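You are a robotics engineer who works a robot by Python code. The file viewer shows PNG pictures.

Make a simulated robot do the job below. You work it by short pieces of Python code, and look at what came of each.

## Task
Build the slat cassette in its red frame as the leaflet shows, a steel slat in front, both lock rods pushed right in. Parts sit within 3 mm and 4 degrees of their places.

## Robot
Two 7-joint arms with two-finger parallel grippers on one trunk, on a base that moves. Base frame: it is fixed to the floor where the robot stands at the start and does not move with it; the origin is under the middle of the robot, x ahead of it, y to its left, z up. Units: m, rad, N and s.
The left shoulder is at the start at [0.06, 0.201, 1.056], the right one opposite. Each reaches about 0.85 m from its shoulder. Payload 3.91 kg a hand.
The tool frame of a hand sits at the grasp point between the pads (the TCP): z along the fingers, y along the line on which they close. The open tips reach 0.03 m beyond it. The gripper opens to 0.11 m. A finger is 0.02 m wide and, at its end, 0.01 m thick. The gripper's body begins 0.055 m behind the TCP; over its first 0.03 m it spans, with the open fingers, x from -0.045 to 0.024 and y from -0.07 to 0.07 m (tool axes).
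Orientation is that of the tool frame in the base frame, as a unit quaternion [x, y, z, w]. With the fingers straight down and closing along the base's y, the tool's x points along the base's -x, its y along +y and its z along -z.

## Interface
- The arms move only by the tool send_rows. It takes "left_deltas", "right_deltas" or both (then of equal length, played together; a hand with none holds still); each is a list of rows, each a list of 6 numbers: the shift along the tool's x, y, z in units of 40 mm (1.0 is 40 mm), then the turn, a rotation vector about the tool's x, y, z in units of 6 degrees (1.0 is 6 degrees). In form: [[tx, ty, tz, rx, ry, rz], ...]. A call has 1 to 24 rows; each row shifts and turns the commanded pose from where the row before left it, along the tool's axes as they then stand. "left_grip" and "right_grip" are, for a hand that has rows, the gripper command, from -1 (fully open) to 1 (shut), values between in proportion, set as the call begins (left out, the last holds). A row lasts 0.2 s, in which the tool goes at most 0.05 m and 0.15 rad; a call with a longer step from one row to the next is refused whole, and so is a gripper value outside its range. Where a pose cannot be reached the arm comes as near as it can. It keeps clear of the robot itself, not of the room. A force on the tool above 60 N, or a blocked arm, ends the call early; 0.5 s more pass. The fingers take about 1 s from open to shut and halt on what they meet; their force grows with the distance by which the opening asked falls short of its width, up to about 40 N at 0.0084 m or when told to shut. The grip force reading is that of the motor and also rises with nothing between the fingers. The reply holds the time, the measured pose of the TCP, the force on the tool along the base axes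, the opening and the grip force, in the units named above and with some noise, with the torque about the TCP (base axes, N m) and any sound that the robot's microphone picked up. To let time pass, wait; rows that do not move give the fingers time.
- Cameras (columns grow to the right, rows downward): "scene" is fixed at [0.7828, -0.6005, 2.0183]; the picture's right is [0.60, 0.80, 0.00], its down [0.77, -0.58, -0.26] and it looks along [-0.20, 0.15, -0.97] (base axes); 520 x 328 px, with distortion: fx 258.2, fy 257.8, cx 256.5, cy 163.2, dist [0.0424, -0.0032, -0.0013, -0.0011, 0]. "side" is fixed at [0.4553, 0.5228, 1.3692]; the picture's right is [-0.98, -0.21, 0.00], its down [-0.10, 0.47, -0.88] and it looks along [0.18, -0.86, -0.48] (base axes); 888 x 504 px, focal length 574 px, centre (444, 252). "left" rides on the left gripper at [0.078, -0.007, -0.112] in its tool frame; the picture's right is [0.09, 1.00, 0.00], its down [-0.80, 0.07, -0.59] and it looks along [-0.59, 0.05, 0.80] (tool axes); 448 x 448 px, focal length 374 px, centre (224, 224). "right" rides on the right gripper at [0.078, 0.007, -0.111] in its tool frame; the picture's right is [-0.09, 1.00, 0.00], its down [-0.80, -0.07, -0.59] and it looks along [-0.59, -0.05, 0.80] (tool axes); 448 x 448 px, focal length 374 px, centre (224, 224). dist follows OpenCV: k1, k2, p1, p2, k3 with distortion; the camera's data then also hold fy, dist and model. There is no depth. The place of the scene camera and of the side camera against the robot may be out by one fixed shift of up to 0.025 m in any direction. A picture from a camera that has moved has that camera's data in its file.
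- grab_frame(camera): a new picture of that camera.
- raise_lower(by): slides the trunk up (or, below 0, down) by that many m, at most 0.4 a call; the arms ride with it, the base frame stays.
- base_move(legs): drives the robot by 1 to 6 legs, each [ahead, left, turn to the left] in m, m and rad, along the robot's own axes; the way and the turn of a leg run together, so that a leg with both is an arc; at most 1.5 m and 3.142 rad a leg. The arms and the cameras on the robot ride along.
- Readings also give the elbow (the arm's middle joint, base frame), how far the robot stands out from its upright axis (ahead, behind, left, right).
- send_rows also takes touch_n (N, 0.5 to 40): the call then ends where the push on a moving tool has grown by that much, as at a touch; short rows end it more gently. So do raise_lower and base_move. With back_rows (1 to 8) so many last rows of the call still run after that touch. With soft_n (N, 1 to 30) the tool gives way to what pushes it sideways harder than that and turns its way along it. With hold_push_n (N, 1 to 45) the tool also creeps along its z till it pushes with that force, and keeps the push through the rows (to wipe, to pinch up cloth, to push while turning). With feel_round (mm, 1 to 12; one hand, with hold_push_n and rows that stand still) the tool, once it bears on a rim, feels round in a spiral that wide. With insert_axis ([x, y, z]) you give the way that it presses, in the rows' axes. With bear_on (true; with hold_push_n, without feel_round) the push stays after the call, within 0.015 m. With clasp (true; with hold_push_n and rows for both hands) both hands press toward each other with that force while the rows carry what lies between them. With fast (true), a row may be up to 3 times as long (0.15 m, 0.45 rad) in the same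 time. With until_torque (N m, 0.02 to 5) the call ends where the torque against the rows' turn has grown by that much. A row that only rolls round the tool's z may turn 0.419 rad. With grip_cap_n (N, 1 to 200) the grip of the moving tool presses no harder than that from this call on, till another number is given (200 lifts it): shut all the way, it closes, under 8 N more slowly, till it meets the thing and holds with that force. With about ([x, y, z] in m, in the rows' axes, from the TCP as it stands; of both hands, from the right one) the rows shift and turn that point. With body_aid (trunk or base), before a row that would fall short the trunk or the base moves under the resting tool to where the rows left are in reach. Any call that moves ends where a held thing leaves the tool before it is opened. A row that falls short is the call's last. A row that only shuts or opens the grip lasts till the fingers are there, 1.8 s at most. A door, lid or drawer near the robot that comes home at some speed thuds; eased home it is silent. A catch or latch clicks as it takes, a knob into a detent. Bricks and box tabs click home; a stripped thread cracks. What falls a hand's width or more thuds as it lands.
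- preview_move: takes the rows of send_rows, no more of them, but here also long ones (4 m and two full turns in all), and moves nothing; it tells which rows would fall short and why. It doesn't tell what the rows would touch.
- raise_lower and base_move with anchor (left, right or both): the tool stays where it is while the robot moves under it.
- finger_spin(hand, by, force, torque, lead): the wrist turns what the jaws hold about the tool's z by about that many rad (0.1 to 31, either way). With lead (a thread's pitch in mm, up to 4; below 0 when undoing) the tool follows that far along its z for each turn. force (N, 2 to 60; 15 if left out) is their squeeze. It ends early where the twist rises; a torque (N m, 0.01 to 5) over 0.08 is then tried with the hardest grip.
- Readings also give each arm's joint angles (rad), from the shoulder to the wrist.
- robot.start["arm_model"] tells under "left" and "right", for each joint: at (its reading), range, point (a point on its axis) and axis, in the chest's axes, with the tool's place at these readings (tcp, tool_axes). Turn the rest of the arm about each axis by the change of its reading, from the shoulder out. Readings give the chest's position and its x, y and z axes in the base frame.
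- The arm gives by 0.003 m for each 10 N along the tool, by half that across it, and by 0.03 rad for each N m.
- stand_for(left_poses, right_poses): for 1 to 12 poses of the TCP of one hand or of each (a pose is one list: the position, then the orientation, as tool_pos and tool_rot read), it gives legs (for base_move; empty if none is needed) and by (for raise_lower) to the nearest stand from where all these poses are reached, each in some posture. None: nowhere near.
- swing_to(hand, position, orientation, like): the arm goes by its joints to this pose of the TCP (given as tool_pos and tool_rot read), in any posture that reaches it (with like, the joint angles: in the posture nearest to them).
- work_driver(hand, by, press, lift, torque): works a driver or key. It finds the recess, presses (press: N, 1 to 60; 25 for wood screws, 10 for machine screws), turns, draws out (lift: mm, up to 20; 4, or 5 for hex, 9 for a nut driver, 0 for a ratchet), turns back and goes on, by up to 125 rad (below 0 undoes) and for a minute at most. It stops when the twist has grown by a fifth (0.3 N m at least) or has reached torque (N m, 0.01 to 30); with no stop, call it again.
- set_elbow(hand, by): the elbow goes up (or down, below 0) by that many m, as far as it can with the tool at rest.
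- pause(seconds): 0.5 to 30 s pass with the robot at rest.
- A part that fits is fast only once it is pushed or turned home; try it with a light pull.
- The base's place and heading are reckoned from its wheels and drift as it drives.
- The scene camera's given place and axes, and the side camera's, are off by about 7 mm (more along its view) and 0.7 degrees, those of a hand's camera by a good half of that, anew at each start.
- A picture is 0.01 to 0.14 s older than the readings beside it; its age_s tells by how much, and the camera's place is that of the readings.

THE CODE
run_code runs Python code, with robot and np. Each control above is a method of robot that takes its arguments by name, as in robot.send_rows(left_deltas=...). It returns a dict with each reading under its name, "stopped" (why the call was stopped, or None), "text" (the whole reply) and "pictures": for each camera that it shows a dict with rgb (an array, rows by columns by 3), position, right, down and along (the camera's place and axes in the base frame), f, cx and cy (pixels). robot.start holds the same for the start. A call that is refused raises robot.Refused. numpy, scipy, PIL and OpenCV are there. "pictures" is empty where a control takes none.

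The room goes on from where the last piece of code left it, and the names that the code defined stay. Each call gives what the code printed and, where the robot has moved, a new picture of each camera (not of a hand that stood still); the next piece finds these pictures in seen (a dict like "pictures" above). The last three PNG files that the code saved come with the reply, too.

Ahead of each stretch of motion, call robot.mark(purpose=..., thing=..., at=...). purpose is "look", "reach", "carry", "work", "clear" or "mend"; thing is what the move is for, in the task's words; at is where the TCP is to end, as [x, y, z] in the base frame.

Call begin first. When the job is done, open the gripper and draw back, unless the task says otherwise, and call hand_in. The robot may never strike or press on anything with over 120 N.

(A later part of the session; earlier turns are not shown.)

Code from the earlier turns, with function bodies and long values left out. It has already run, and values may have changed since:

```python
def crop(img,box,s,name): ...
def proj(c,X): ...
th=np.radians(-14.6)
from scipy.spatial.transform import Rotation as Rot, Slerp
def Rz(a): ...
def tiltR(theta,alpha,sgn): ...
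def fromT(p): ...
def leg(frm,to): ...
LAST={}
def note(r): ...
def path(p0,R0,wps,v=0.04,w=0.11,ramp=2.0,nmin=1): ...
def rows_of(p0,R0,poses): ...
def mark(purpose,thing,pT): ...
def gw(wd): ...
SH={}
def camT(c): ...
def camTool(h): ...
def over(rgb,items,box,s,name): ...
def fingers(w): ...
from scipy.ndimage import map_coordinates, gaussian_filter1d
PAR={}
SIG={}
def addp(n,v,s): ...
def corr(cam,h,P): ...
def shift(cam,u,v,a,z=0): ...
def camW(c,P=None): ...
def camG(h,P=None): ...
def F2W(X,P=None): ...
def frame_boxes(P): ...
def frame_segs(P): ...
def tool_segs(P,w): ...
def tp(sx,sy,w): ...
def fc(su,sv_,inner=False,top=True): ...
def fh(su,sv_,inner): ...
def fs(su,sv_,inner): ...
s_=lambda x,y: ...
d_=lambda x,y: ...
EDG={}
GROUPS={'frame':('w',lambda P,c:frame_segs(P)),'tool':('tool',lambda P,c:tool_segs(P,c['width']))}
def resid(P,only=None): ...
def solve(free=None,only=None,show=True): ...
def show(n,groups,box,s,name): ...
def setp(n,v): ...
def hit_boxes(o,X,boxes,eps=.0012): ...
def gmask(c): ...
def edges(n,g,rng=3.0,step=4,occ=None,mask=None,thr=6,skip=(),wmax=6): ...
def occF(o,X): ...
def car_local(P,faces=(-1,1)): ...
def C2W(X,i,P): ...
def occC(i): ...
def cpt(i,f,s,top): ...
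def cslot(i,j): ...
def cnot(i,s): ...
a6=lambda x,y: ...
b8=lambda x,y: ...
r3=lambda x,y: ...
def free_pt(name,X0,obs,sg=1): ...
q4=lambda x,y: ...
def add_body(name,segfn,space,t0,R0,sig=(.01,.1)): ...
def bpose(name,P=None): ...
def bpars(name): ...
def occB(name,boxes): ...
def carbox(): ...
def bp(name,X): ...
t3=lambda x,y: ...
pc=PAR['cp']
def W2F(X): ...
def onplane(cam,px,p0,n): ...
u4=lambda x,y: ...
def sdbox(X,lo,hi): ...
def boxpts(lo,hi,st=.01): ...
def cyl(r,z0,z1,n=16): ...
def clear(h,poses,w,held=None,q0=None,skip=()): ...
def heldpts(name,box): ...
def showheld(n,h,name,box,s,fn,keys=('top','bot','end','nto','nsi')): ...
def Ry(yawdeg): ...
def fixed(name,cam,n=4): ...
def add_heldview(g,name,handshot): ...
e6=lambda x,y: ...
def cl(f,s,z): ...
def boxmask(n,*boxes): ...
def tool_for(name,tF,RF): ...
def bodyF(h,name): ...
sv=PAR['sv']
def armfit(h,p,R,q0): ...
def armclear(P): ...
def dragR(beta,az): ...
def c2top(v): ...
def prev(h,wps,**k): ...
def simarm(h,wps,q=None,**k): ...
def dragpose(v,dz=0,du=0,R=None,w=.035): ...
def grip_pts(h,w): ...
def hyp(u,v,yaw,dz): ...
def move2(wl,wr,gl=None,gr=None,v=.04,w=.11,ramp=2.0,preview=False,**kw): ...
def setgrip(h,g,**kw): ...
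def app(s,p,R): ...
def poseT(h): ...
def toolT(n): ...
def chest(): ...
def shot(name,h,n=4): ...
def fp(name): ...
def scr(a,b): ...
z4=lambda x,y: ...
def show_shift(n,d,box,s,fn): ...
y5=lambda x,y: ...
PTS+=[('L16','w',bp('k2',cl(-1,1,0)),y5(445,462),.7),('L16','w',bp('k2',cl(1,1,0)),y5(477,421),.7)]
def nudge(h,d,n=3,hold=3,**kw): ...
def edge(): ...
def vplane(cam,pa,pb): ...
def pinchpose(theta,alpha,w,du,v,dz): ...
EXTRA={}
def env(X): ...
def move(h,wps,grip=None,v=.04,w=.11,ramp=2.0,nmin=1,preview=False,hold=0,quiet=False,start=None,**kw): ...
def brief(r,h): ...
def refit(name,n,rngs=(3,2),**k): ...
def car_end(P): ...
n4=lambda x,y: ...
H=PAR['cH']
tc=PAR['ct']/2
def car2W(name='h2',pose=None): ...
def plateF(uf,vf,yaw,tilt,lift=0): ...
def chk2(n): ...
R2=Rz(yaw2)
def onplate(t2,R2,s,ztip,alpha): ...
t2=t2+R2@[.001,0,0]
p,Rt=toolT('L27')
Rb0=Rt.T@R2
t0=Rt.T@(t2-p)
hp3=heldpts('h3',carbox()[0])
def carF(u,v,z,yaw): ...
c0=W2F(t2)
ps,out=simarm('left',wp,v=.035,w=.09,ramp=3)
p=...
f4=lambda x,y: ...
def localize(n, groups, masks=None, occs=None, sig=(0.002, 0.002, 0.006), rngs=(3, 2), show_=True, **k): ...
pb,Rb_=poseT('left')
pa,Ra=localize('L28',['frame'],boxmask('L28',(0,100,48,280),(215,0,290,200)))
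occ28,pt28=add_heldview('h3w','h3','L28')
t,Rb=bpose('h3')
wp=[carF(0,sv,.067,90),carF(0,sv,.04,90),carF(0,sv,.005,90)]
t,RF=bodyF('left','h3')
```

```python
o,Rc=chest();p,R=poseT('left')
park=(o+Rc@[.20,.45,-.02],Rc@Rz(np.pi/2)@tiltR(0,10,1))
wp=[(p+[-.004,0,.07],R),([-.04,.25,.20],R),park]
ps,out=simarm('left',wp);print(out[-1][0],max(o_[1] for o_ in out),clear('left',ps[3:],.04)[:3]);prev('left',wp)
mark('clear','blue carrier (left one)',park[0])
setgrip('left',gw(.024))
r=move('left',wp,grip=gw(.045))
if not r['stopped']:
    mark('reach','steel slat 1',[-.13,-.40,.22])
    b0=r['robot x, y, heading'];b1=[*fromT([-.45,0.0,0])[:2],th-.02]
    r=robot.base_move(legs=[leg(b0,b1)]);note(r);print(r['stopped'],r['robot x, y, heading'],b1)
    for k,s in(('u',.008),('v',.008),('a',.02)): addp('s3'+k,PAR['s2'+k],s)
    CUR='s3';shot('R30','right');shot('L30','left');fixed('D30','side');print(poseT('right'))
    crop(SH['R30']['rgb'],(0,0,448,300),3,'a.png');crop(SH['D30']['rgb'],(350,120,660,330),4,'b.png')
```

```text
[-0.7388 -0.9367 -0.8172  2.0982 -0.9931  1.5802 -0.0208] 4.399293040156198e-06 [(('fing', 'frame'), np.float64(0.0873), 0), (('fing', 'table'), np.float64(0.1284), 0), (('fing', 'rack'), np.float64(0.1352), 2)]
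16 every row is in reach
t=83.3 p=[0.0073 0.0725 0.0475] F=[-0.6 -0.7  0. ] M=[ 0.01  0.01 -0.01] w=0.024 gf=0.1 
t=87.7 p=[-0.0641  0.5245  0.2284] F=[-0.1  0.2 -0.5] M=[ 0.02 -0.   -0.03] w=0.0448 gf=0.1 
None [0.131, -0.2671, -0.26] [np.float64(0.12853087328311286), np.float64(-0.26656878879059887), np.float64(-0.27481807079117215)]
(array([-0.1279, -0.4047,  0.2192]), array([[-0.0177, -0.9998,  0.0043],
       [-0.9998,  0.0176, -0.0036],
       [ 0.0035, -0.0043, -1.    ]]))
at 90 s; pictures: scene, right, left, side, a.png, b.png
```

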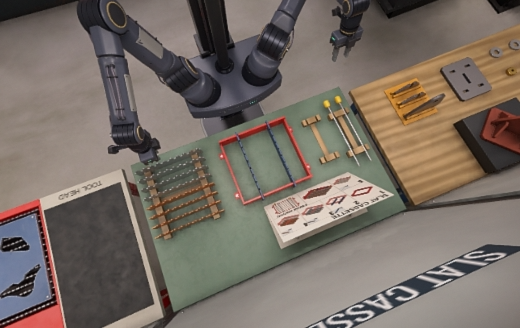

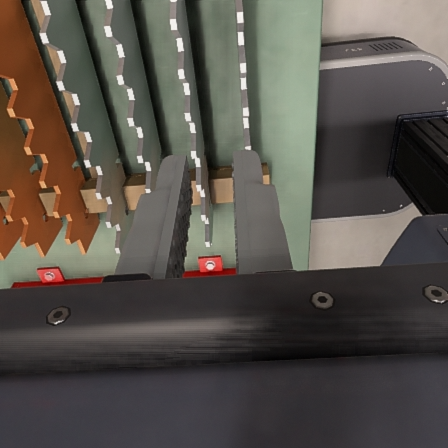

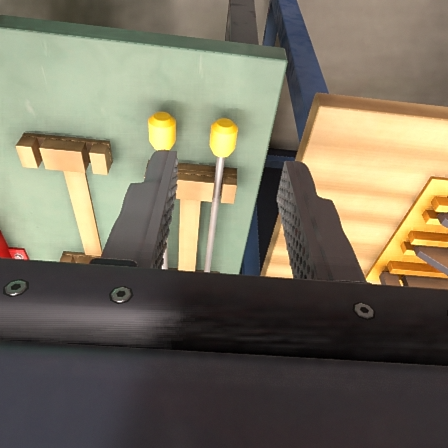

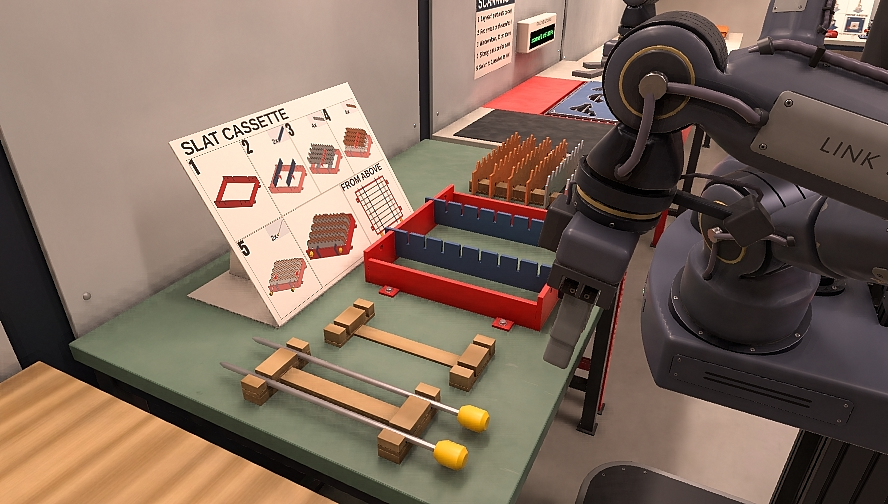

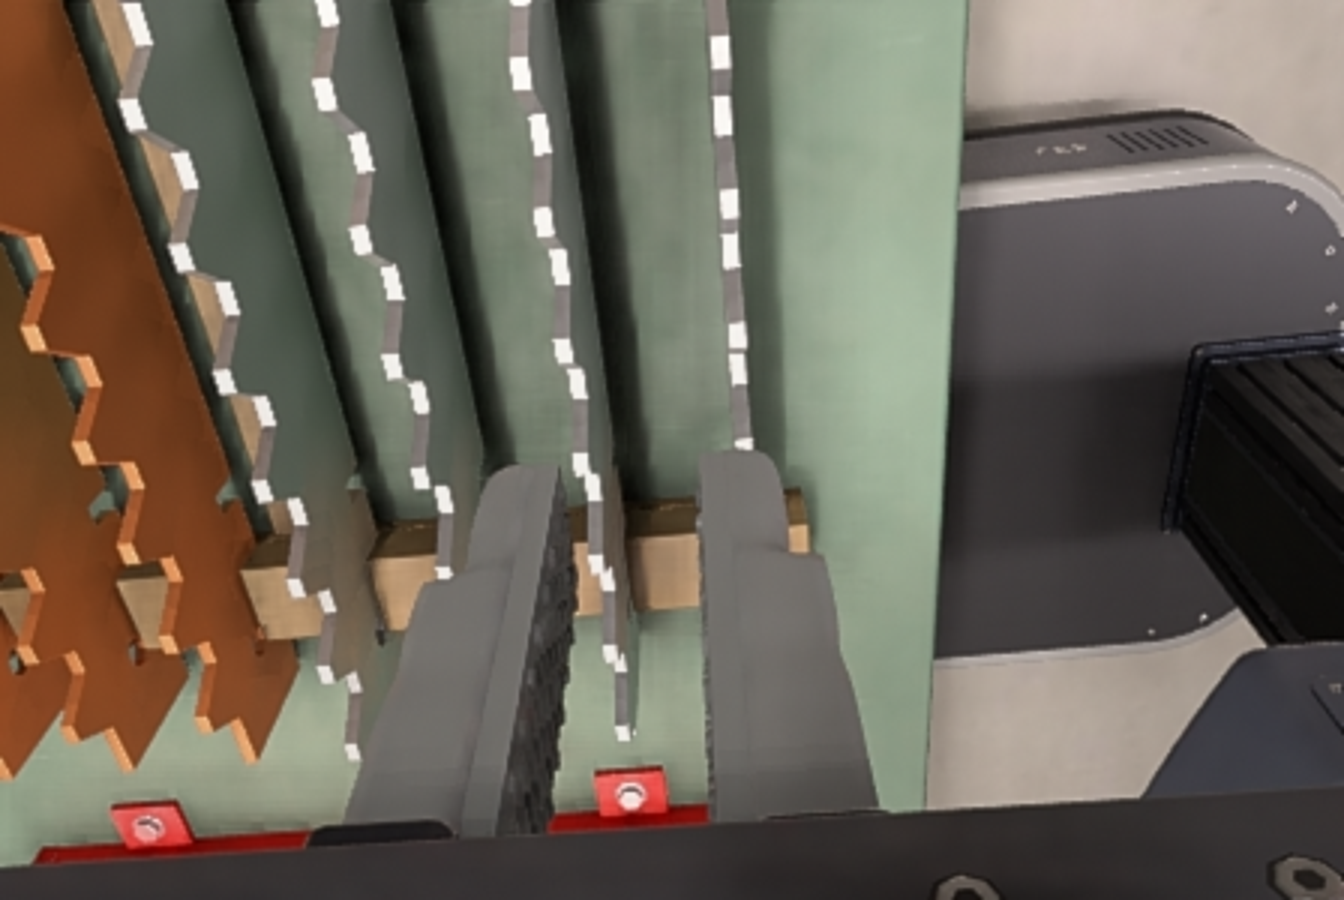

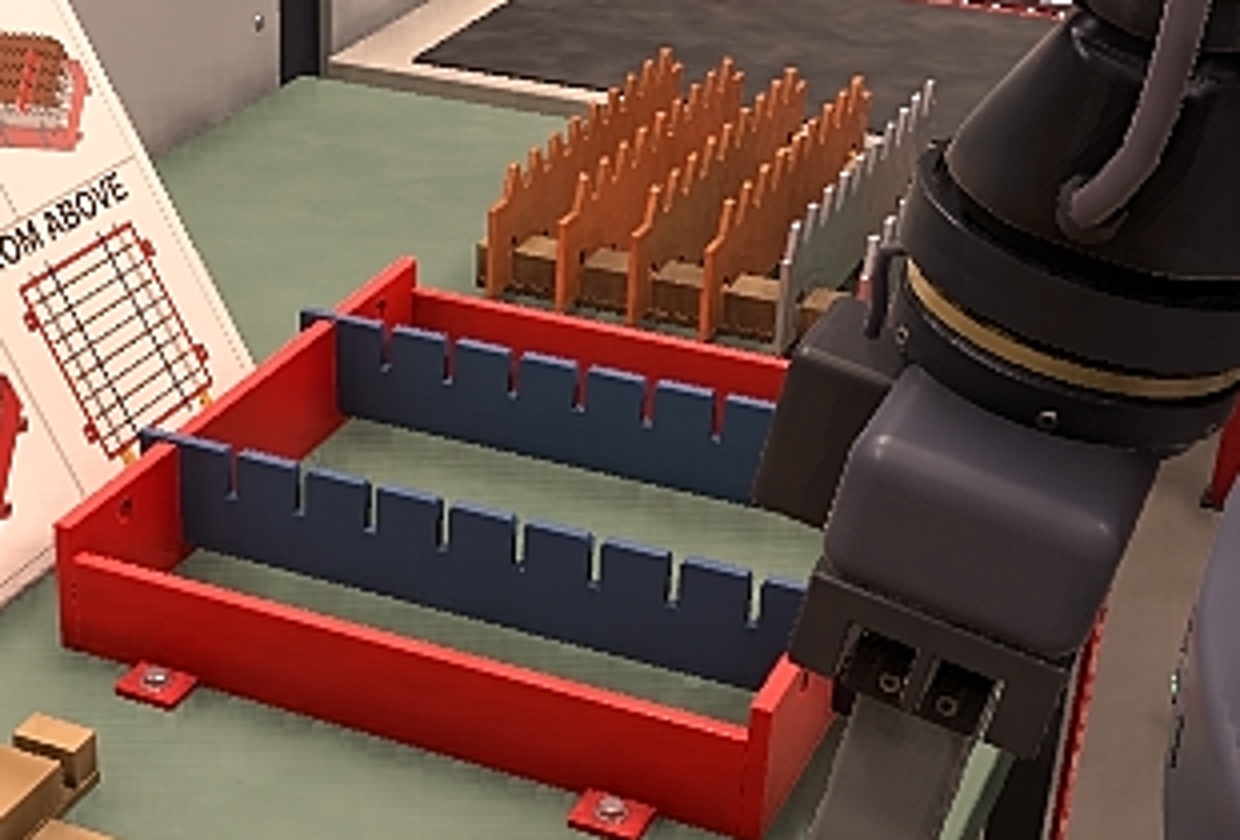

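```python
for n,v,s in[('sL',.15,.005),('st',.004,.0005),('sp',.03,.002),('tw',.006,.001),('vw',.008,.002),('Hv',.045,.01),('Ht',.06,.01),('rz',.005,.004),('ra',0,.01),('snz',.008,.004),('shz',.025,.01),('snv',.075,.003),('shv',.122,.003)]: addp(n,v,s)
for i in range(8):
    addp(f'r{i}u',-.147+.038*i,.01);addp(f'r{i}v',-.40,.01);addp(f'r{i}l',0,.02)
def teeth(kind,P): return (np.arange(10)-4.5)*P['sp'] if kind==0 else (np.arange(9)-4)*P['sp']
def profile(kind,P):
    T=teeth(kind,P);b=(P['sp']-P['vw'])/2;a=P['tw']/2;pts=[(-P['sL'],P['Hv'])]
    for c in T: pts+=[(c-b,P['Hv']),(c-a,P['Ht']),(c+a,P['Ht']),(c+b,P['Hv'])]
    return np.array(pts+[(P['sL'],P['Hv'])])
def slat_local(kind,P):
    pr=profile(kind,P);t=P['st']/2;S={}
    for f in(-1,1):
        for j in range(len(pr)-1):
            a,b=pr[j],pr[j+1];a,b=a+(b-a)*.15,b+(a-b)*.15
            S[f'top{f}_{j}']=np.array([(f*t,*a),(f*t,*b)])
        S[f'bot{f}']=np.array([(f*t,-.065,0),(f*t,.065,0)])
        for s in(-1,1): S[f'end{f}_{s}']=np.array([(f*t,s*P['sL'],.004),(f*t,s*P['sL'],P['Hv']-.004)])
    for j in range(1,len(pr)-1): S[f'tr_{j}']=np.array([(-t*.6,*pr[j]),(t*.6,*pr[j])])
    return S
def rackpose(i,P=None):
    P=P or PAR;return F2W([P[f'r{i}u'],P[f'r{i}v'],P['rz']],P),Rz(P['fa']+P['ra'])@Rot.from_rotvec([0,P[f'r{i}l'],0]).as_matrix()
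def _g(i):
    def fn(P,c):
        t,R=rackpose(i,P);return {k:v@R.T+t for k,v in slat_local(i//4,P).items()}
    return fn
for i in range(8): GROUPS[f'sl{i}']=('w',_g(i))
def hit_slat(o,X,t,R,kind,pr=None):
    o=R.T@(o-t);X=R.T@(X-t);d=X-o;L=np.linalg.norm(d);d/=L;h=PAR['st']/2-2e-4
    if abs(d[0])<1e-6: return False
    a,b=sorted([(-h-o[0])/d[0],(h-o[0])/d[0]]);a=max(a,0);b=min(b,L-.0012)
    if a>=b: return False
    Q=o+d*np.linspace(a,b,int(min(200,3+(b-a)/.001)))[:,None];pr=profile(kind,PAR) if pr is None else pr
    return bool(np.any((np.abs(Q[:,1])<PAR['sL']-2e-4)&(Q[:,2]>2e-4)&(Q[:,2]<np.interp(Q[:,1],pr[:,0],pr[:,1])-2e-4)))
def occRack(present):
    L=[(*rackpose(i),i//4,profile(i//4,PAR)) for i in present]
    return lambda o,X:any(hit_slat(o,X,*l) for l in L)
def sp_(i,fn):
    def f(P):
        t,R=rackpose(i,P);return R@np.array(fn(P))+t
    return f
def tooth(i,k): return sp_(i,lambda P:[0,k*P['sp'],P['Ht']])
def valley(i,k): return sp_(i,lambda P:[0,k*P['sp'],P['Hv']])
k4=lambda x,y:(100+x/4,60+y/4)
NP=len(PTS)
PTS+=[('R1','w',tooth(0,j-4.5),k4(*p),.5) for j,p in enumerate([(255,379),(375,371),(496,363),(617,356),(739,348),(861,340),(983,332),(1108,325),(1233,317),(1359,308)])]
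PTS+=[('R1','w',valley(0,j-4),k4(*p),.5) for j,p in enumerate([(320,345),(436,338),(553,330),(671,323),(789,316),(907,307),(1027,300),(1147,292),(1268,285)])]
for s,pb_,pn,ph in[(-1,(235,269),(493,267),(320,292)),(1,(1291,196),(1035,229),(1231,233))]:
    PTS+=[('R1','w',sp_(0,(lambda s:lambda P:[-P['st']/2,s*P['sL'],0])(s)),k4(*pb_),.7),('R1','w',sp_(0,(lambda s:lambda P:[-P['st']/2,s*P['snv'],P['snz']])(s)),k4(*pn),1),('R1','w',sp_(0,(lambda s:lambda P:[-P['st']/2,s*P['shv'],P['shz']])(s)),k4(*ph),1)]
for i,pp in {1:[(280,522),(393,515),(506,509),(620,502),(734,495),(847,488)],2:[(302,650),(408,643),(515,638),(622,631),(730,626),(837,619),(945,614)],3:[(322,762),(422,757),(522,752),(624,746),(726,741),(828,735),(930,730),(1031,725)]}.items():
    PTS+=[('R1','w',tooth(i,j-4.5),k4(*p),.5) for j,p in enumerate(pp)]
PTS+=[('R1','w',tooth(4,j-4),k4(*p),.7) for j,p in enumerate([(389,862),(484,857),(578,852),(674,847),(771,841),(866,836)])]
PTS+=[('R12','w',tooth(0,k),r3(*p),.5) for k,p in[(1.5,(912,32)),(2.5,(906,220)),(3.5,(900,377)),(4.5,(895,511))]]+[('R12','w',valley(0,k),r3(*p),.5) for k,p in[(2,(893,112)),(3,(888,275)),(4,(884,413))]]
PTS+=[('R12','w',tooth(3,k),r3(*p),.5) for k,p in[(1.5,(175,103)),(2.5,(231,280)),(3.5,(278,428)),(4.5,(318,554))]]+[('R12','w',valley(3,k),r3(*p),.5) for k,p in[(2,(234,174)),(3,(280,326)),(4,(319,459))]]
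PTS+=[('R12','w',tooth(4,4),r3(107,507),.7),('R12','w',tooth(4,3),r3(48,374),.7),('R12','w',sp_(4,lambda P:[-P['st']/2,P['shv'],P['shz']]),r3(196,427),1),('R12','w',sp_(4,lambda P:[-P['st']/2,P['snv'],P['snz']]),r3(137,214),1.5),('R12','w',sp_(4,lambda P:[-P['st']/2,P['sL'],0]),r3(255,481),1)]
PTS+=[('R30','w',scr(-1,-1),r3(631,796),.5),('R30','w',scr(1,-1),r3(147,828),.5)]
SP=['sL','st','sp','tw','vw','Hv','Ht','rz','ra','snz','shz','snv','shv']
RP=[f'r{i}{a}' for i in range(8) for a in'uvl']
solve(SP+RP+['s3u','s3v','s3a'],['R1','R12','R30'])
gs=[f'sl{i}' for i in range(8)]
show('R30',gs,(0,0,300,280),4,'a.png');show('R8',gs,(300,0,448,220),5,'b.png');show('D0',gs,(450,120,650,230),6,'c.png')
```

```text
rms 0.419 364 sL=148.7±0.7 st=4.0±0.5 sp=30.0±0.0 tw=6.0±1.0 vw=8.0±2.0 Hv=52.4±1.5 Ht=69.4±1.5 rz=5.2±1.5 ra=-2.0±1.1 snz=11.3±1.8 shz=22.0±1.6 snv=74.7±0.7 shv=122.8±0.7 r0u=-151.5±0.5 r0v=-399.5±0.1 r0l=-2.0±7.6 r1u=-109.8±1.4 r1v=-399.6±0.2 r1l=-0.2±19.8 r2u=-67.8±1.4 r2v=-399.8±0.2 r2l=0.9±19.8 r3u=-26.3±0.8 r3v=-399.7±0.1 r3l=3.4±12.2 r4u=15.7±0.8 r4v=-399.9±0.2 r4l=1.8±11.7 r5u=43.0±10.0 r5v=-400.0±10.0 r5l=0.0±20.0 r6u=81.0±10.0 r6v=-400.0±10.0 r6l=0.0±20.0 r7u=119.0±10.0 r7v=-400.0±10.0 r7l=0.0±20.0 s3u=0.6±1.0 s3v=1.5±0.6 s3a=2.1±5.4
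at 90 s; pictures: a.png, b.png, c.png
```

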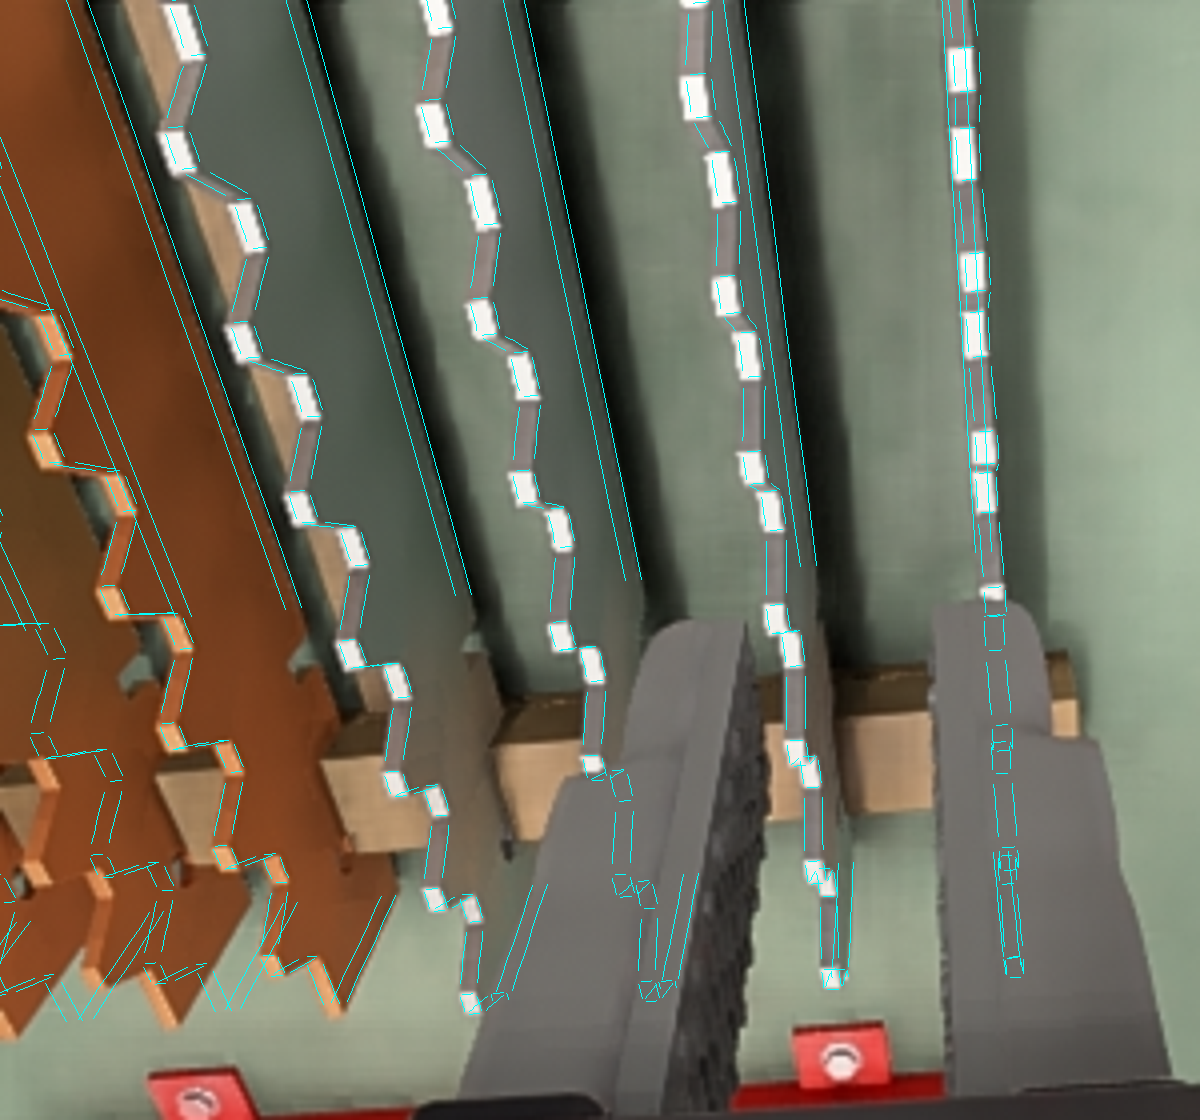

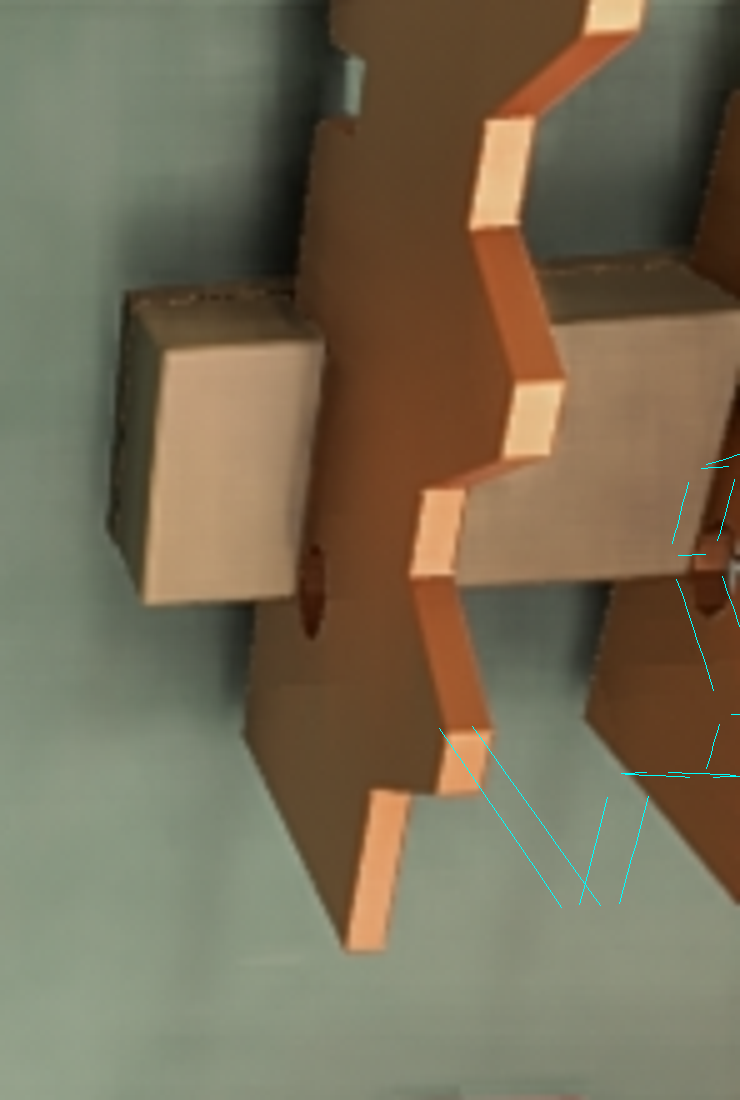

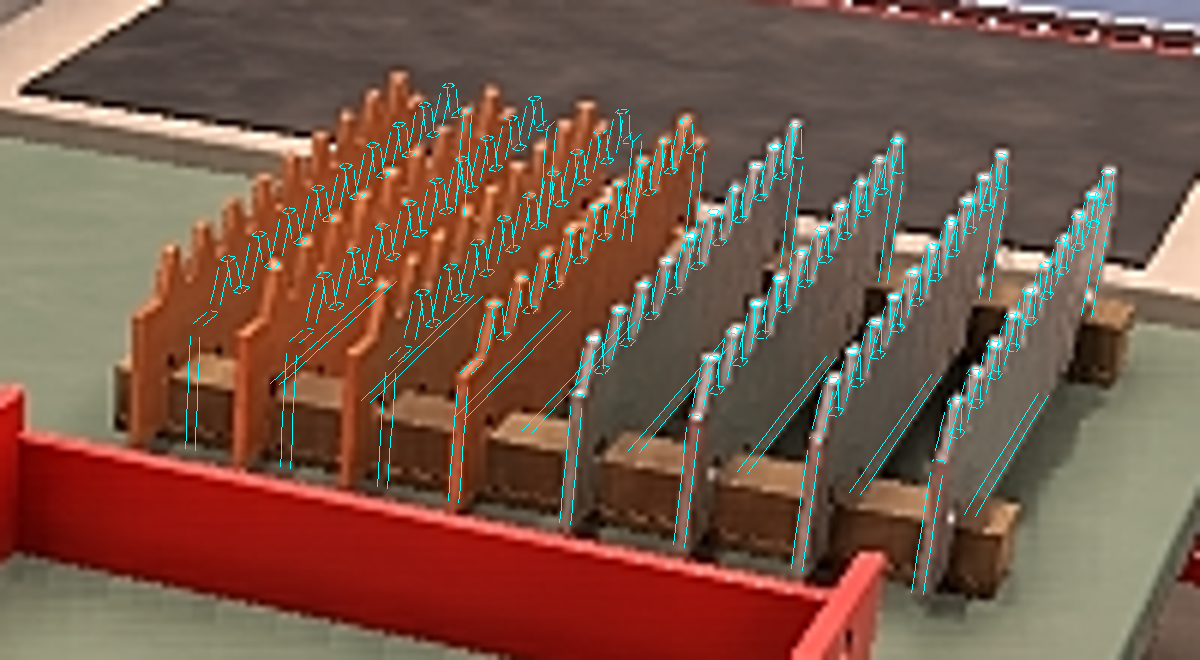

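```python
for i in(5,6,7): setp(f'r{i}u',-.1517+.0419*i);setp(f'r{i}v',-.3998)
for i in range(8): SIG[f'r{i}l']=.012
occAll=occRack(range(8))
for rg in(3,1.8):
    for n,idx in(('R30',range(7)),('R12',range(6)),('R8',(6,7)),('R1',range(5)),('R2',(7,))):
        for i in idx: edges(n,f'sl{i}',rng=rg if n in('R8','R2') else min(rg,2),occ=occAll,step=5,thr=8,wmax=3)
    edges('R30','frame',rng=2,occ=occF,mask=boxmask('R30',(30,262,70,285),(195,252,228,273)))
    solve(SP+RP+['s3u','s3v','s3a'],['R1','R12','R30','R8','R2'],show=rg<2)
show('R30',gs,(0,0,300,280),4,'a.png');show('R8',gs,(300,0,448,220),5,'b.png')
```

```text
rms 0.548 1942 sL=149.8±0.1 st=4.0±0.0 sp=30.0±0.0 tw=6.2±0.1 vw=8.2±0.1 Hv=53.1±0.4 Ht=70.0±0.4 rz=4.5±0.4 ra=-0.6±0.4 snz=11.9±1.6 shz=22.8±1.2 snv=74.5±0.7 shv=122.5±0.6 r0u=-151.6±0.2 r0v=-399.3±0.0 r0l=-1.6±3.4 r1u=-109.8±0.1 r1v=-399.4±0.1 r1l=-1.2±2.3 r2u=-68.1±0.2 r2v=-399.4±0.1 r2l=1.7±2.6 r3u=-26.2±0.2 r3v=-399.4±0.1 r3l=3.0±2.8 r4u=15.7±0.2 r4v=-399.5±0.1 r4l=1.1±3.4 r5u=57.6±0.3 r5v=-399.8±0.2 r5l=-1.2±5.1 r6u=100.1±0.4 r6v=-399.4±0.3 r6l=-0.2±9.6 r7u=142.4±0.2 r7v=-399.5±0.1 r7l=-3.8±3.7 s3u=0.9±0.2 s3v=1.2±0.1 s3a=-0.9±0.5
at 90 s; pictures: a.png, b.png
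```

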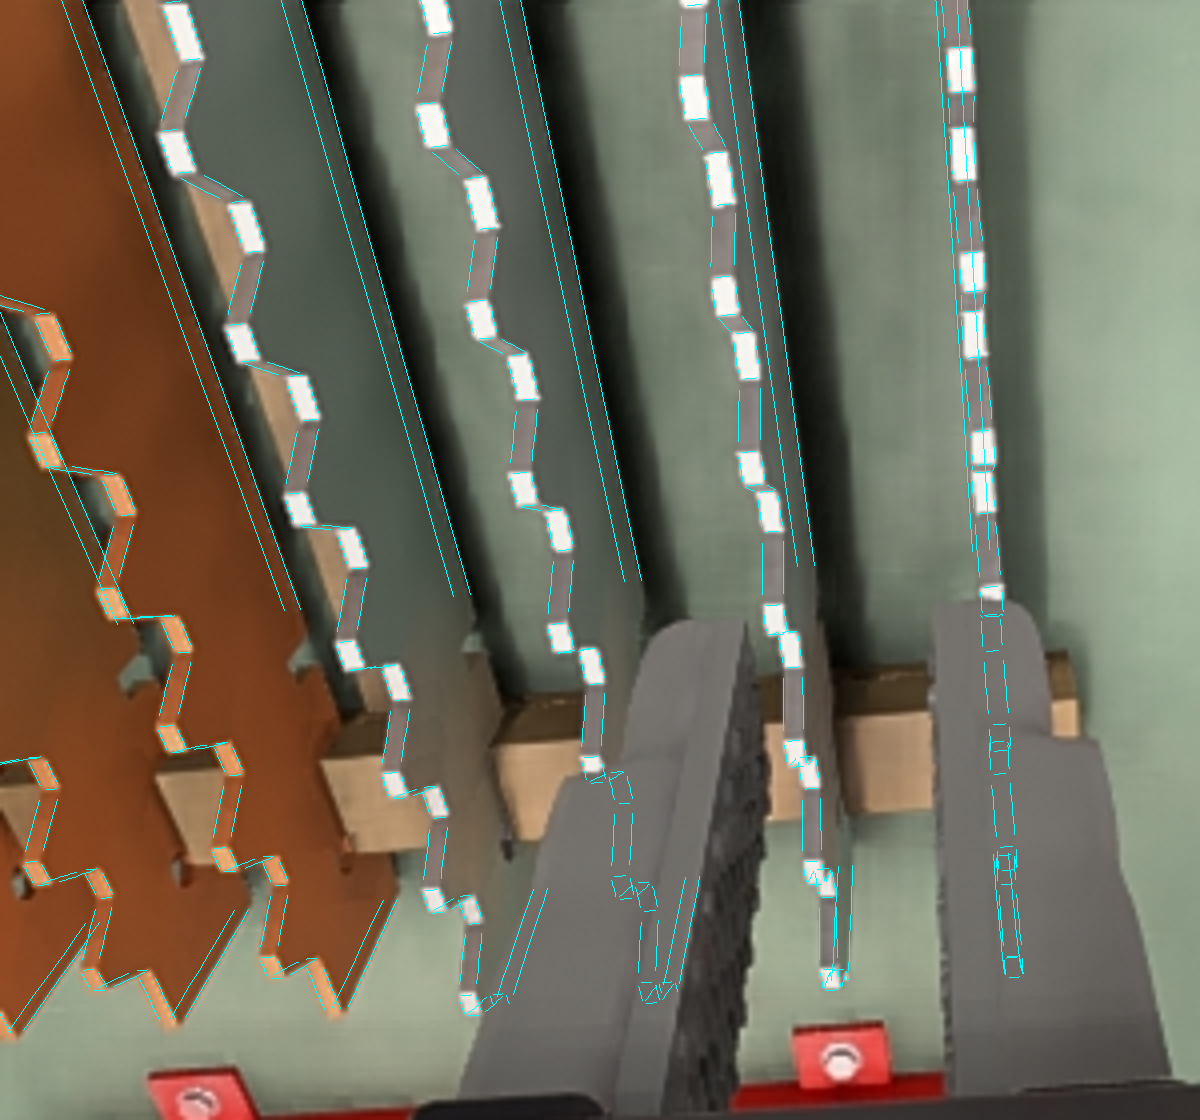

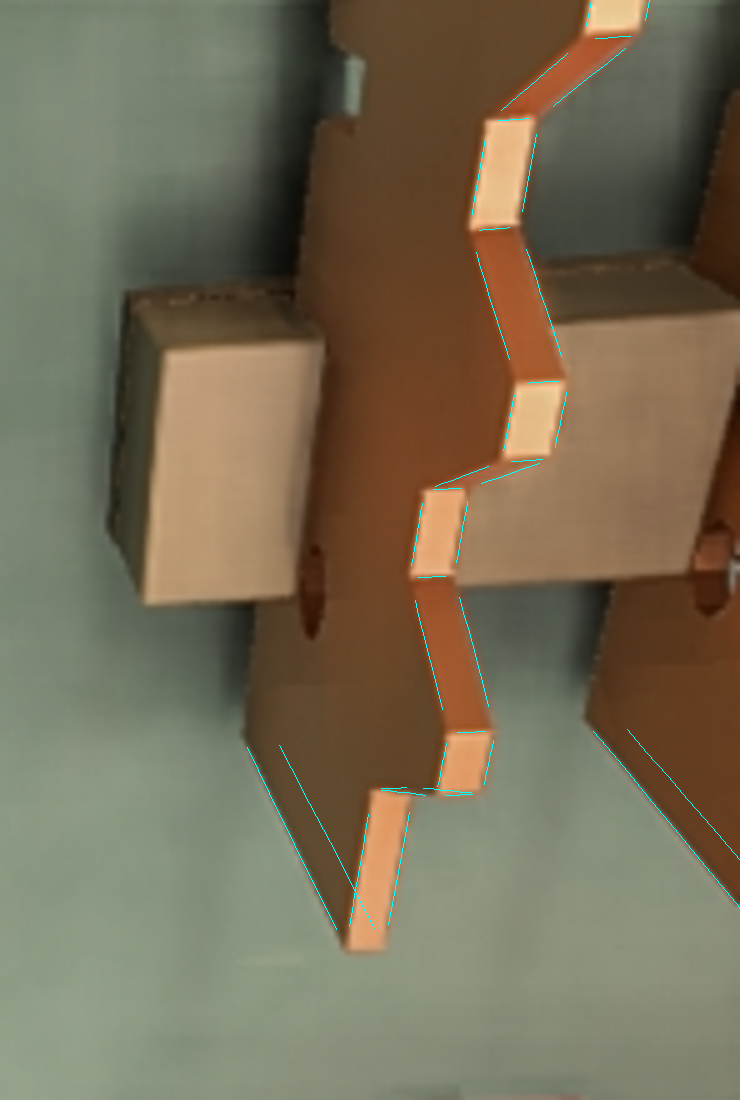

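```python
GZ=.063
def graspS(i,dz=0):
    t,R=rackpose(i);return t+[0,0,GZ+dz],Ry(90)
SLOT=[0,2,4,6,1,3,5,7]
def slotu(k): return (k-3.5)*PAR['cp']
q=np.array(LAST['right_joint angles'])
for i in(0,3,7):
    for nm,(p,R) in(('grasp',graspS(i)),('high',graspS(i,.1)),('place',(F2W([slotu(SLOT[i]),0,.09]),Ry(90))),('placehigh',(F2W([slotu(SLOT[i]),0,.175]),Ry(90)))):
        qq,e,P=armfit('right',p,R,q);print(i,nm,qq,round(e,4))
mark('reach','steel slat 1',graspS(0)[0])
r=move('right',[graspS(0,.06),graspS(0)],v=.03,ramp=2.5)
shot('G0','right');show('G0',gs[:4],(0,0,448,300),3,'a.png')
print(graspS(0)[0],Rot.from_matrix(poseT('right')[1]@Ry(90).T).as_rotvec())
```

```text
0 grasp [ 0.231   0.346  -0.4852  2.1428 -0.2433  0.4815 -2.0325] 0.0
0 high [-0.026   0.0583 -0.5991  2.0729 -0.3457  0.8585 -1.9261] 0.0
0 place [-0.9315  0.7606 -0.3745  2.0312 -0.0448  0.5959 -0.8961] 0.0
0 placehigh [-0.9306  0.5432 -0.2978  1.9619 -0.158   0.8791 -0.7913] 0.0
3 grasp [ 0.182   0.5775 -0.3806  1.7511 -0.1624  0.6861 -1.9337] 0.0
3 high [ 0.0327  0.3842 -0.4583  1.6904 -0.1797  0.9569 -1.9186] 0.0
3 place [-0.5637  1.046  -0.2985  1.2859 -0.0774  0.9684 -1.1218] 0.0
3 placehigh [-0.6075  0.9231 -0.2999  1.2195 -0.0886  1.164  -1.116 ] 0.0
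7 grasp [ 0.1967  0.9678 -0.2962  0.9975 -0.0953  1.0757 -1.8757] 0.0
7 high [ 0.1302  0.8404 -0.3256  0.9243 -0.0916  1.2867 -1.8798] 0.0
7 place [-0.5143  1.1192 -0.2879  1.1152 -0.0758  1.0547 -1.1523] 0.0
7 placehigh [-0.5563  1.0082 -0.2924  1.0437 -0.0807  1.2437 -1.1513] 0.0
t=92.6 p=[-0.147  -0.4006  0.0599] F=[-0.6  0.4 -0.1] M=[-0.01 -0.04 -0.02] w=0.0176 gf=0.1 
[-0.149  -0.4008  0.0607] [-0.004  -0.0022 -0.0024]
at 93 s; pictures: scene, right, side, a.png
```

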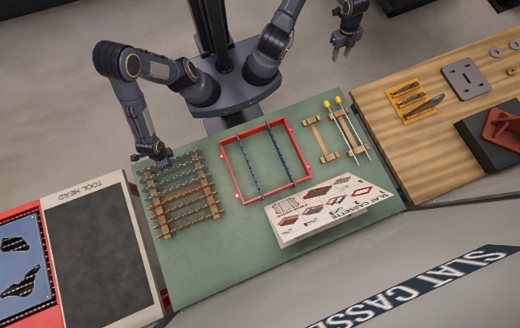

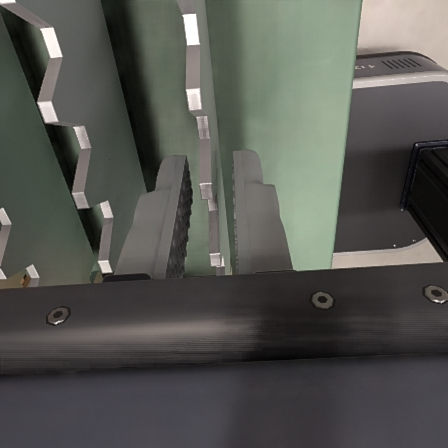

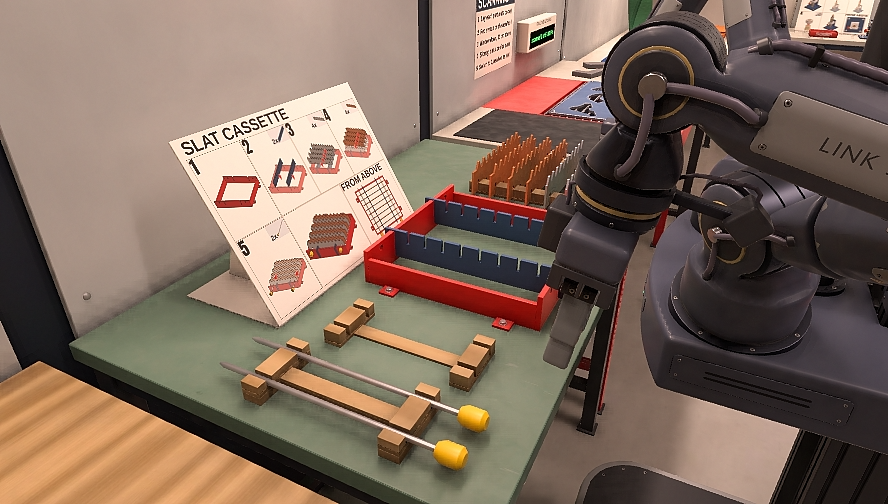

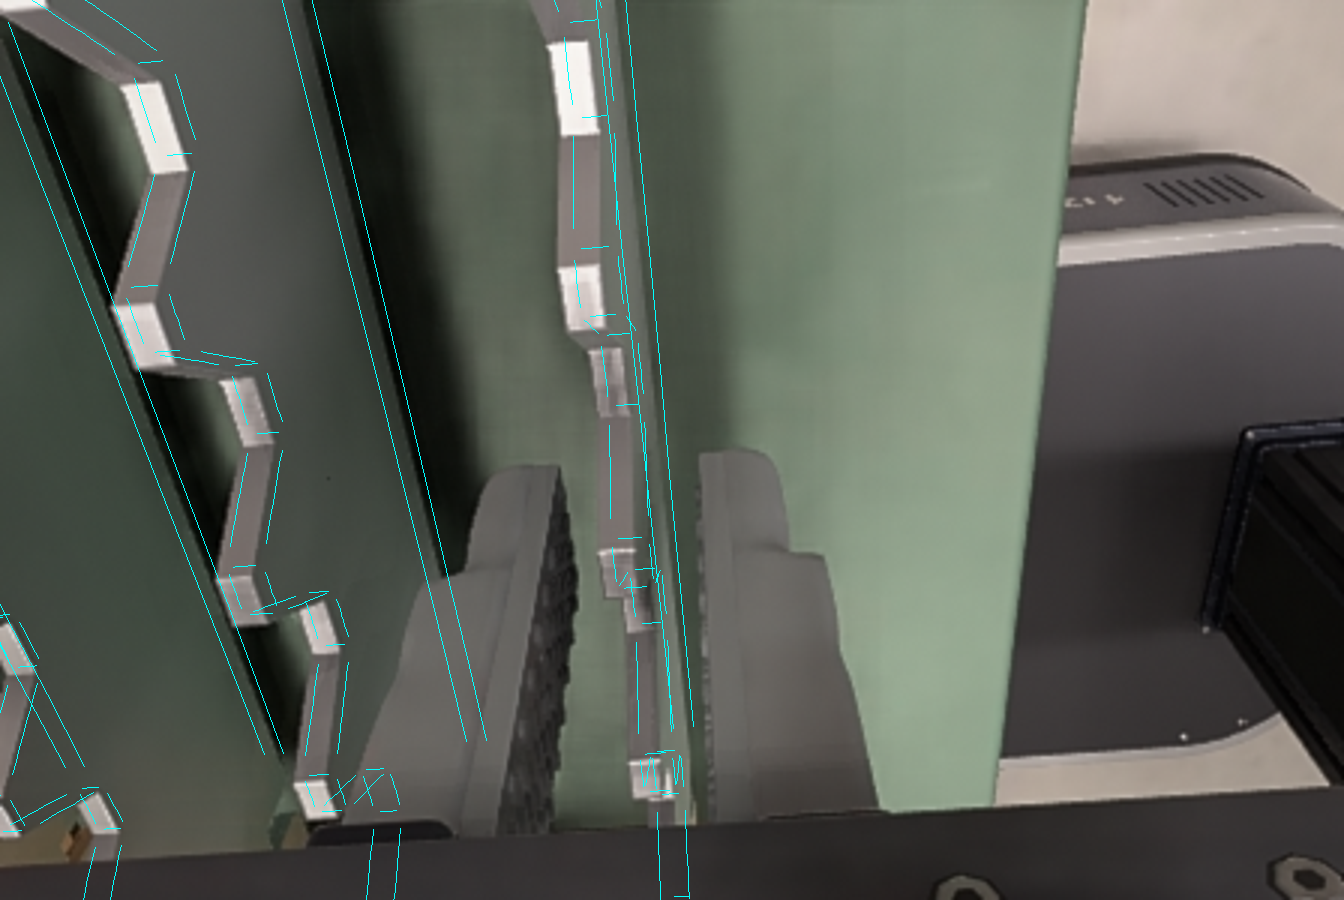

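```python
from scipy.ndimage import gaussian_filter
def coarse(n,groups,names,ranges,step,occs=None,mask=None,skip=(),blur=1.2):
    c=SH[n];img=c['rgb'].astype(float);Hh,Ww=img.shape[:2]
    gx=np.stack([gaussian_filter(img[...,j],blur,order=(0,1)) for j in range(3)],-1);gy=np.stack([gaussian_filter(img[...,j],blur,order=(1,0)) for j in range(3)],-1)
    sp=GROUPS[groups[0]][0];m=gmask(c)
    if sp=='tool': m[:]=0;m[262:]=1
    if mask is not None: m=m|mask
    def samples(P,keep=None):
        cam=camG(c['hand'],P) if sp=='tool' else camW(n,P);out=[];kp=[]
        for g in groups:
            S=GROUPS[g][1](P,c)
            if keep is None:
                for k,(a,b) in S.items():
                    if any(k.startswith(s) for s in skip) or min((a-cam['position'])@cam['along'],(b-cam['position'])@cam['along'])<.02: continue
                    pa,pb=proj(cam,np.array([a,b]));L=np.linalg.norm(pb-pa)
                    if L<2: continue
                    t=(pb-pa)/L;N=int(np.clip(L/8,1,4))
                    for f in(np.arange(N)+.5)/N:
                        X=a+(b-a)*f;p=proj(cam,X)[0]
                        if not(6<p[0]<Ww-6 and 6<p[1]<Hh-6) or m[int(p[1]),int(p[0])]: continue
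                        if occs and g in occs and occs[g](cam['position'],X): continue
                        kp.append((g,k,f,-t[1],t[0]));out.append(X)
            else: out+=[S[k][0]+(S[k][1]-S[k][0])*f for gg,k,f,_,_ in keep if gg==g]
        return proj(cam,np.array(out)),kp
    p0,kp=samples(PAR);nr=np.array([k[3:] for k in kp]);J=[]
    for nm in names:
        P=dict(PAR);P[nm]+=1e-3;J.append((samples(P,kp)[0]-p0)/1e-3)
    best=(-1,None)
    for d in np.stack(np.meshgrid(*[np.arange(-r_,r_+1e-9,step) for r_ in ranges]),-1).reshape(-1,len(names)):
        p=p0+sum(j*x for j,x in zip(J,d));co=[p[:,1]-.5,p[:,0]-.5]
        g=np.stack([map_coordinates(gx[...,j],co,order=1,mode='nearest')*nr[:,0]+map_coordinates(gy[...,j],co,order=1,mode='nearest')*nr[:,1] for j in range(3)],-1)
        s=np.sqrt(np.linalg.norm(g,axis=1)).sum()
        if s>best[0]: best=(s,d)
    for nm,x in zip(names,best[1]): PAR[nm]+=float(x)
    return best[1]
oS=np.array([0,0,GZ])
RhS=np.array([[0,-1,0],[-1,0,0],[0,0,-1.]])
def fit_inhand(i,n,name,z0=0.):
    kind=i//4
    add_body(name,lambda P:{k:v-oS for k,v in slat_local(kind,P).items()},'tool',[0,0,z0],RhS,sig=(.003,.01))
    SIG[name+'_t1']=.0005;SIG[name+'_t2']=.0015;SIG[name+'_r1']=.005
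    def occ(o,X):
        t,R=bpose(name);return hit_slat(o,X,t-R@oS,R,kind)
    mk=boxmask(n,(0,168,448,448))
    coarse(n,[name],[name+'_t0',name+'_t1'],[.004,.001],.00033,{name:occ},mk,skip=('bot',))
    for rg in(2.5,1.5):
        edges(n,name,rng=rg,occ=occ,mask=mk,thr=6,skip=('bot',));edges_tr=[e for e in EDG[n,name]]
        keep=EDG[n,name];edges(n,name,rng=rg,occ=occ,mask=boxmask(n,(0,0,448,168),(0,268,448,448)),thr=6,skip=('bot','top','end'));EDG[n,name]=keep+EDG[n,name]
        solve(bpars(name),[n],show=rg<2)
setgrip('right',1);shot('H0','right');fit_inhand(0,'H0','hs0');show('H0',['hs0'],(150,0,290,290),5,'a.png')
```

```text
t=93.4 p=[-0.148  -0.4012  0.0597] F=[ 0.   0.7 -0.6] M=[0.01 0.04 0.08] w=0.0039 gf=39.4 
rms 0.826 73 hs0_t0=-0.8±0.1 hs0_t1=0.1±0.1 hs0_t2=-0.4±0.3 hs0_r0=-9.1±4.7 hs0_r1=-4.4±3.3 hs0_r2=-3.9±1.8
at 93 s; pictures: scene, right, side, a.png
```

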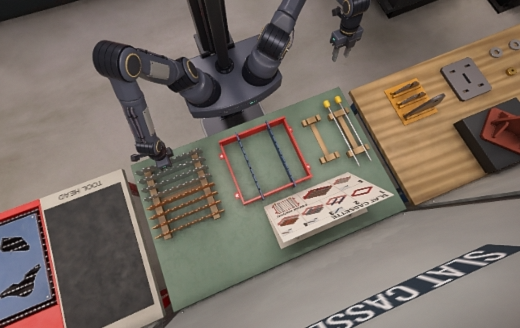

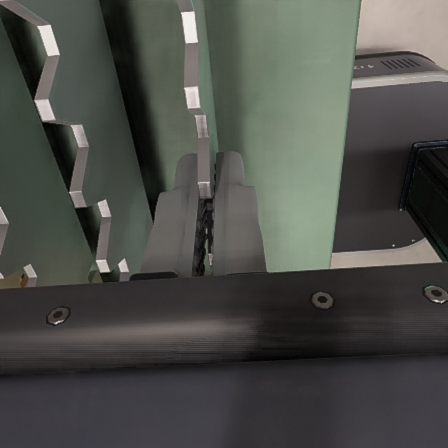

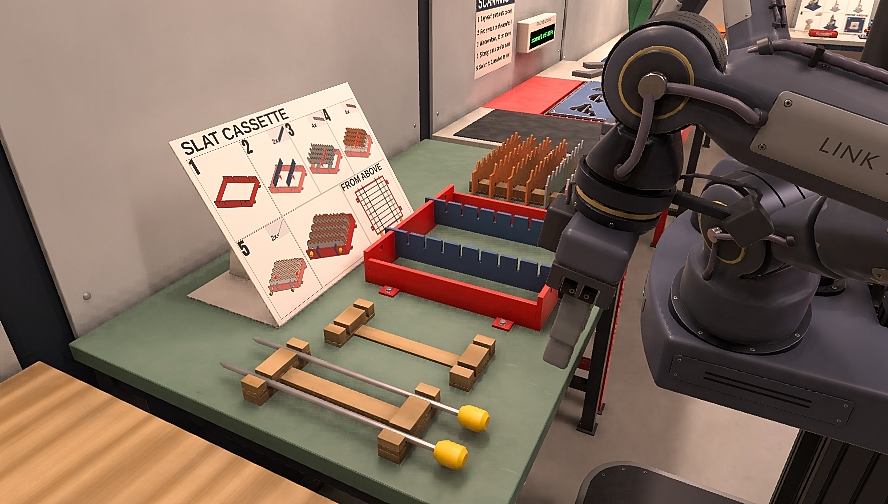

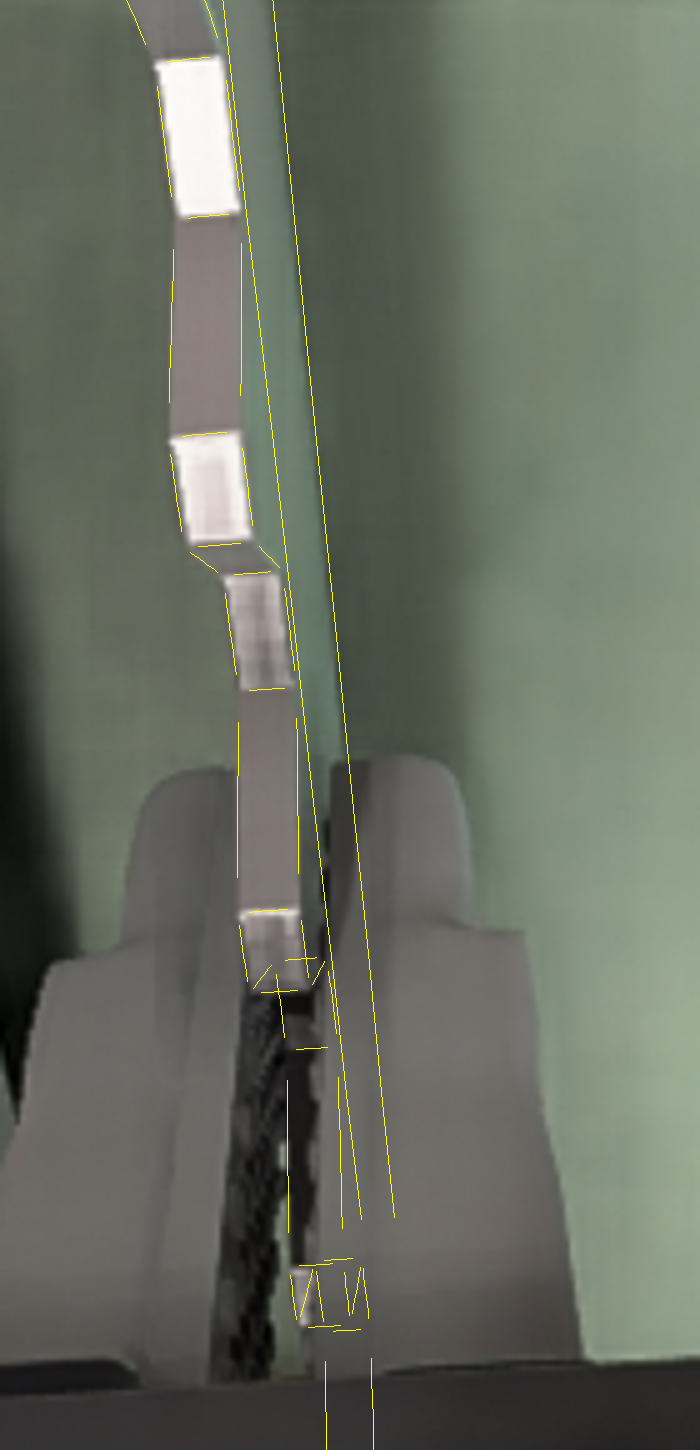

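```python
def slatF(name,u,v,zb): return tool_for(name,[u,v,zb+GZ],np.eye(3))
for nm,v_,s in[('cLu',0,.0006),('cLv',.075,.0005),('cLz',.0095,.001),('cRu',0,.0006),('cRv',-.075,.0005),('cRz',.0095,.001)]: addp(nm,v_,s)
def _gc(s):
    return lambda P,c:{k:F2W(v@Rz(np.pi/2).T+[P[f'c{s}u'],P[f'c{s}v'],P[f'c{s}z']],P) for k,v in car_local(P).items() if not k.startswith(('nside','ntop'))}
GROUPS['carL']=('w',_gc('L'));GROUPS['carR']=('w',_gc('R'))
PLACED=[]   # (kind, slot)
ZB=.027
def occAsm():
    L=[(F2W([slotu(k),0,ZB]),Rz(PAR['fa']),kind,profile(kind,PAR)) for kind,k in PLACED]
    boxes=frame_boxes(PAR)+[((-.166,s*.075-.003,.0095),(.166,s*.075+.003,.0095+PAR['cH'])) for s in(-1,1)]
    def f(o,X): return hit_boxes(W2F(o),W2F(X),boxes) or any(hit_slat(o,X,*l) for l in L)
    return f
def carry(i,name):
    p,R=poseT('right');u0=PAR[f'r{i}u'];u1=slotu(SLOT[i]);zt=.108 if i else .085
    a=slatF(name,u0,-.3995,.045);a=(np.r_[p[:2],a[0][2]],a[1])
    wp=[a,slatF(name,u0+(u1-u0)*.1,-.345,max(.088,zt-.008)),slatF(name,u0+(u1-u0)*.9,-.09,zt),slatF(name,u1,-.004,zt-.018),slatF(name,u1,0,.071)]
    return wp
wp=carry(0,'hs0')
mark('carry','steel slat 1',slatF('hs0',slotu(0),0,ZB)[0])
r=move('right',wp,v=.04,ramp=3)
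shot('P0','right');fixed('DP0','side');show('P0',['carL','frame'],(0,0,448,300),3,'a.png')
```

```text
t=96.8 p=[-0.1093 -0.0017  0.1296] F=[ 0.8 -0.1 -5.7] M=[ 0.01 -0.02  0.02] w=0.0039 gf=40.4
at 97 s; pictures: scene, right, side, a.png
```

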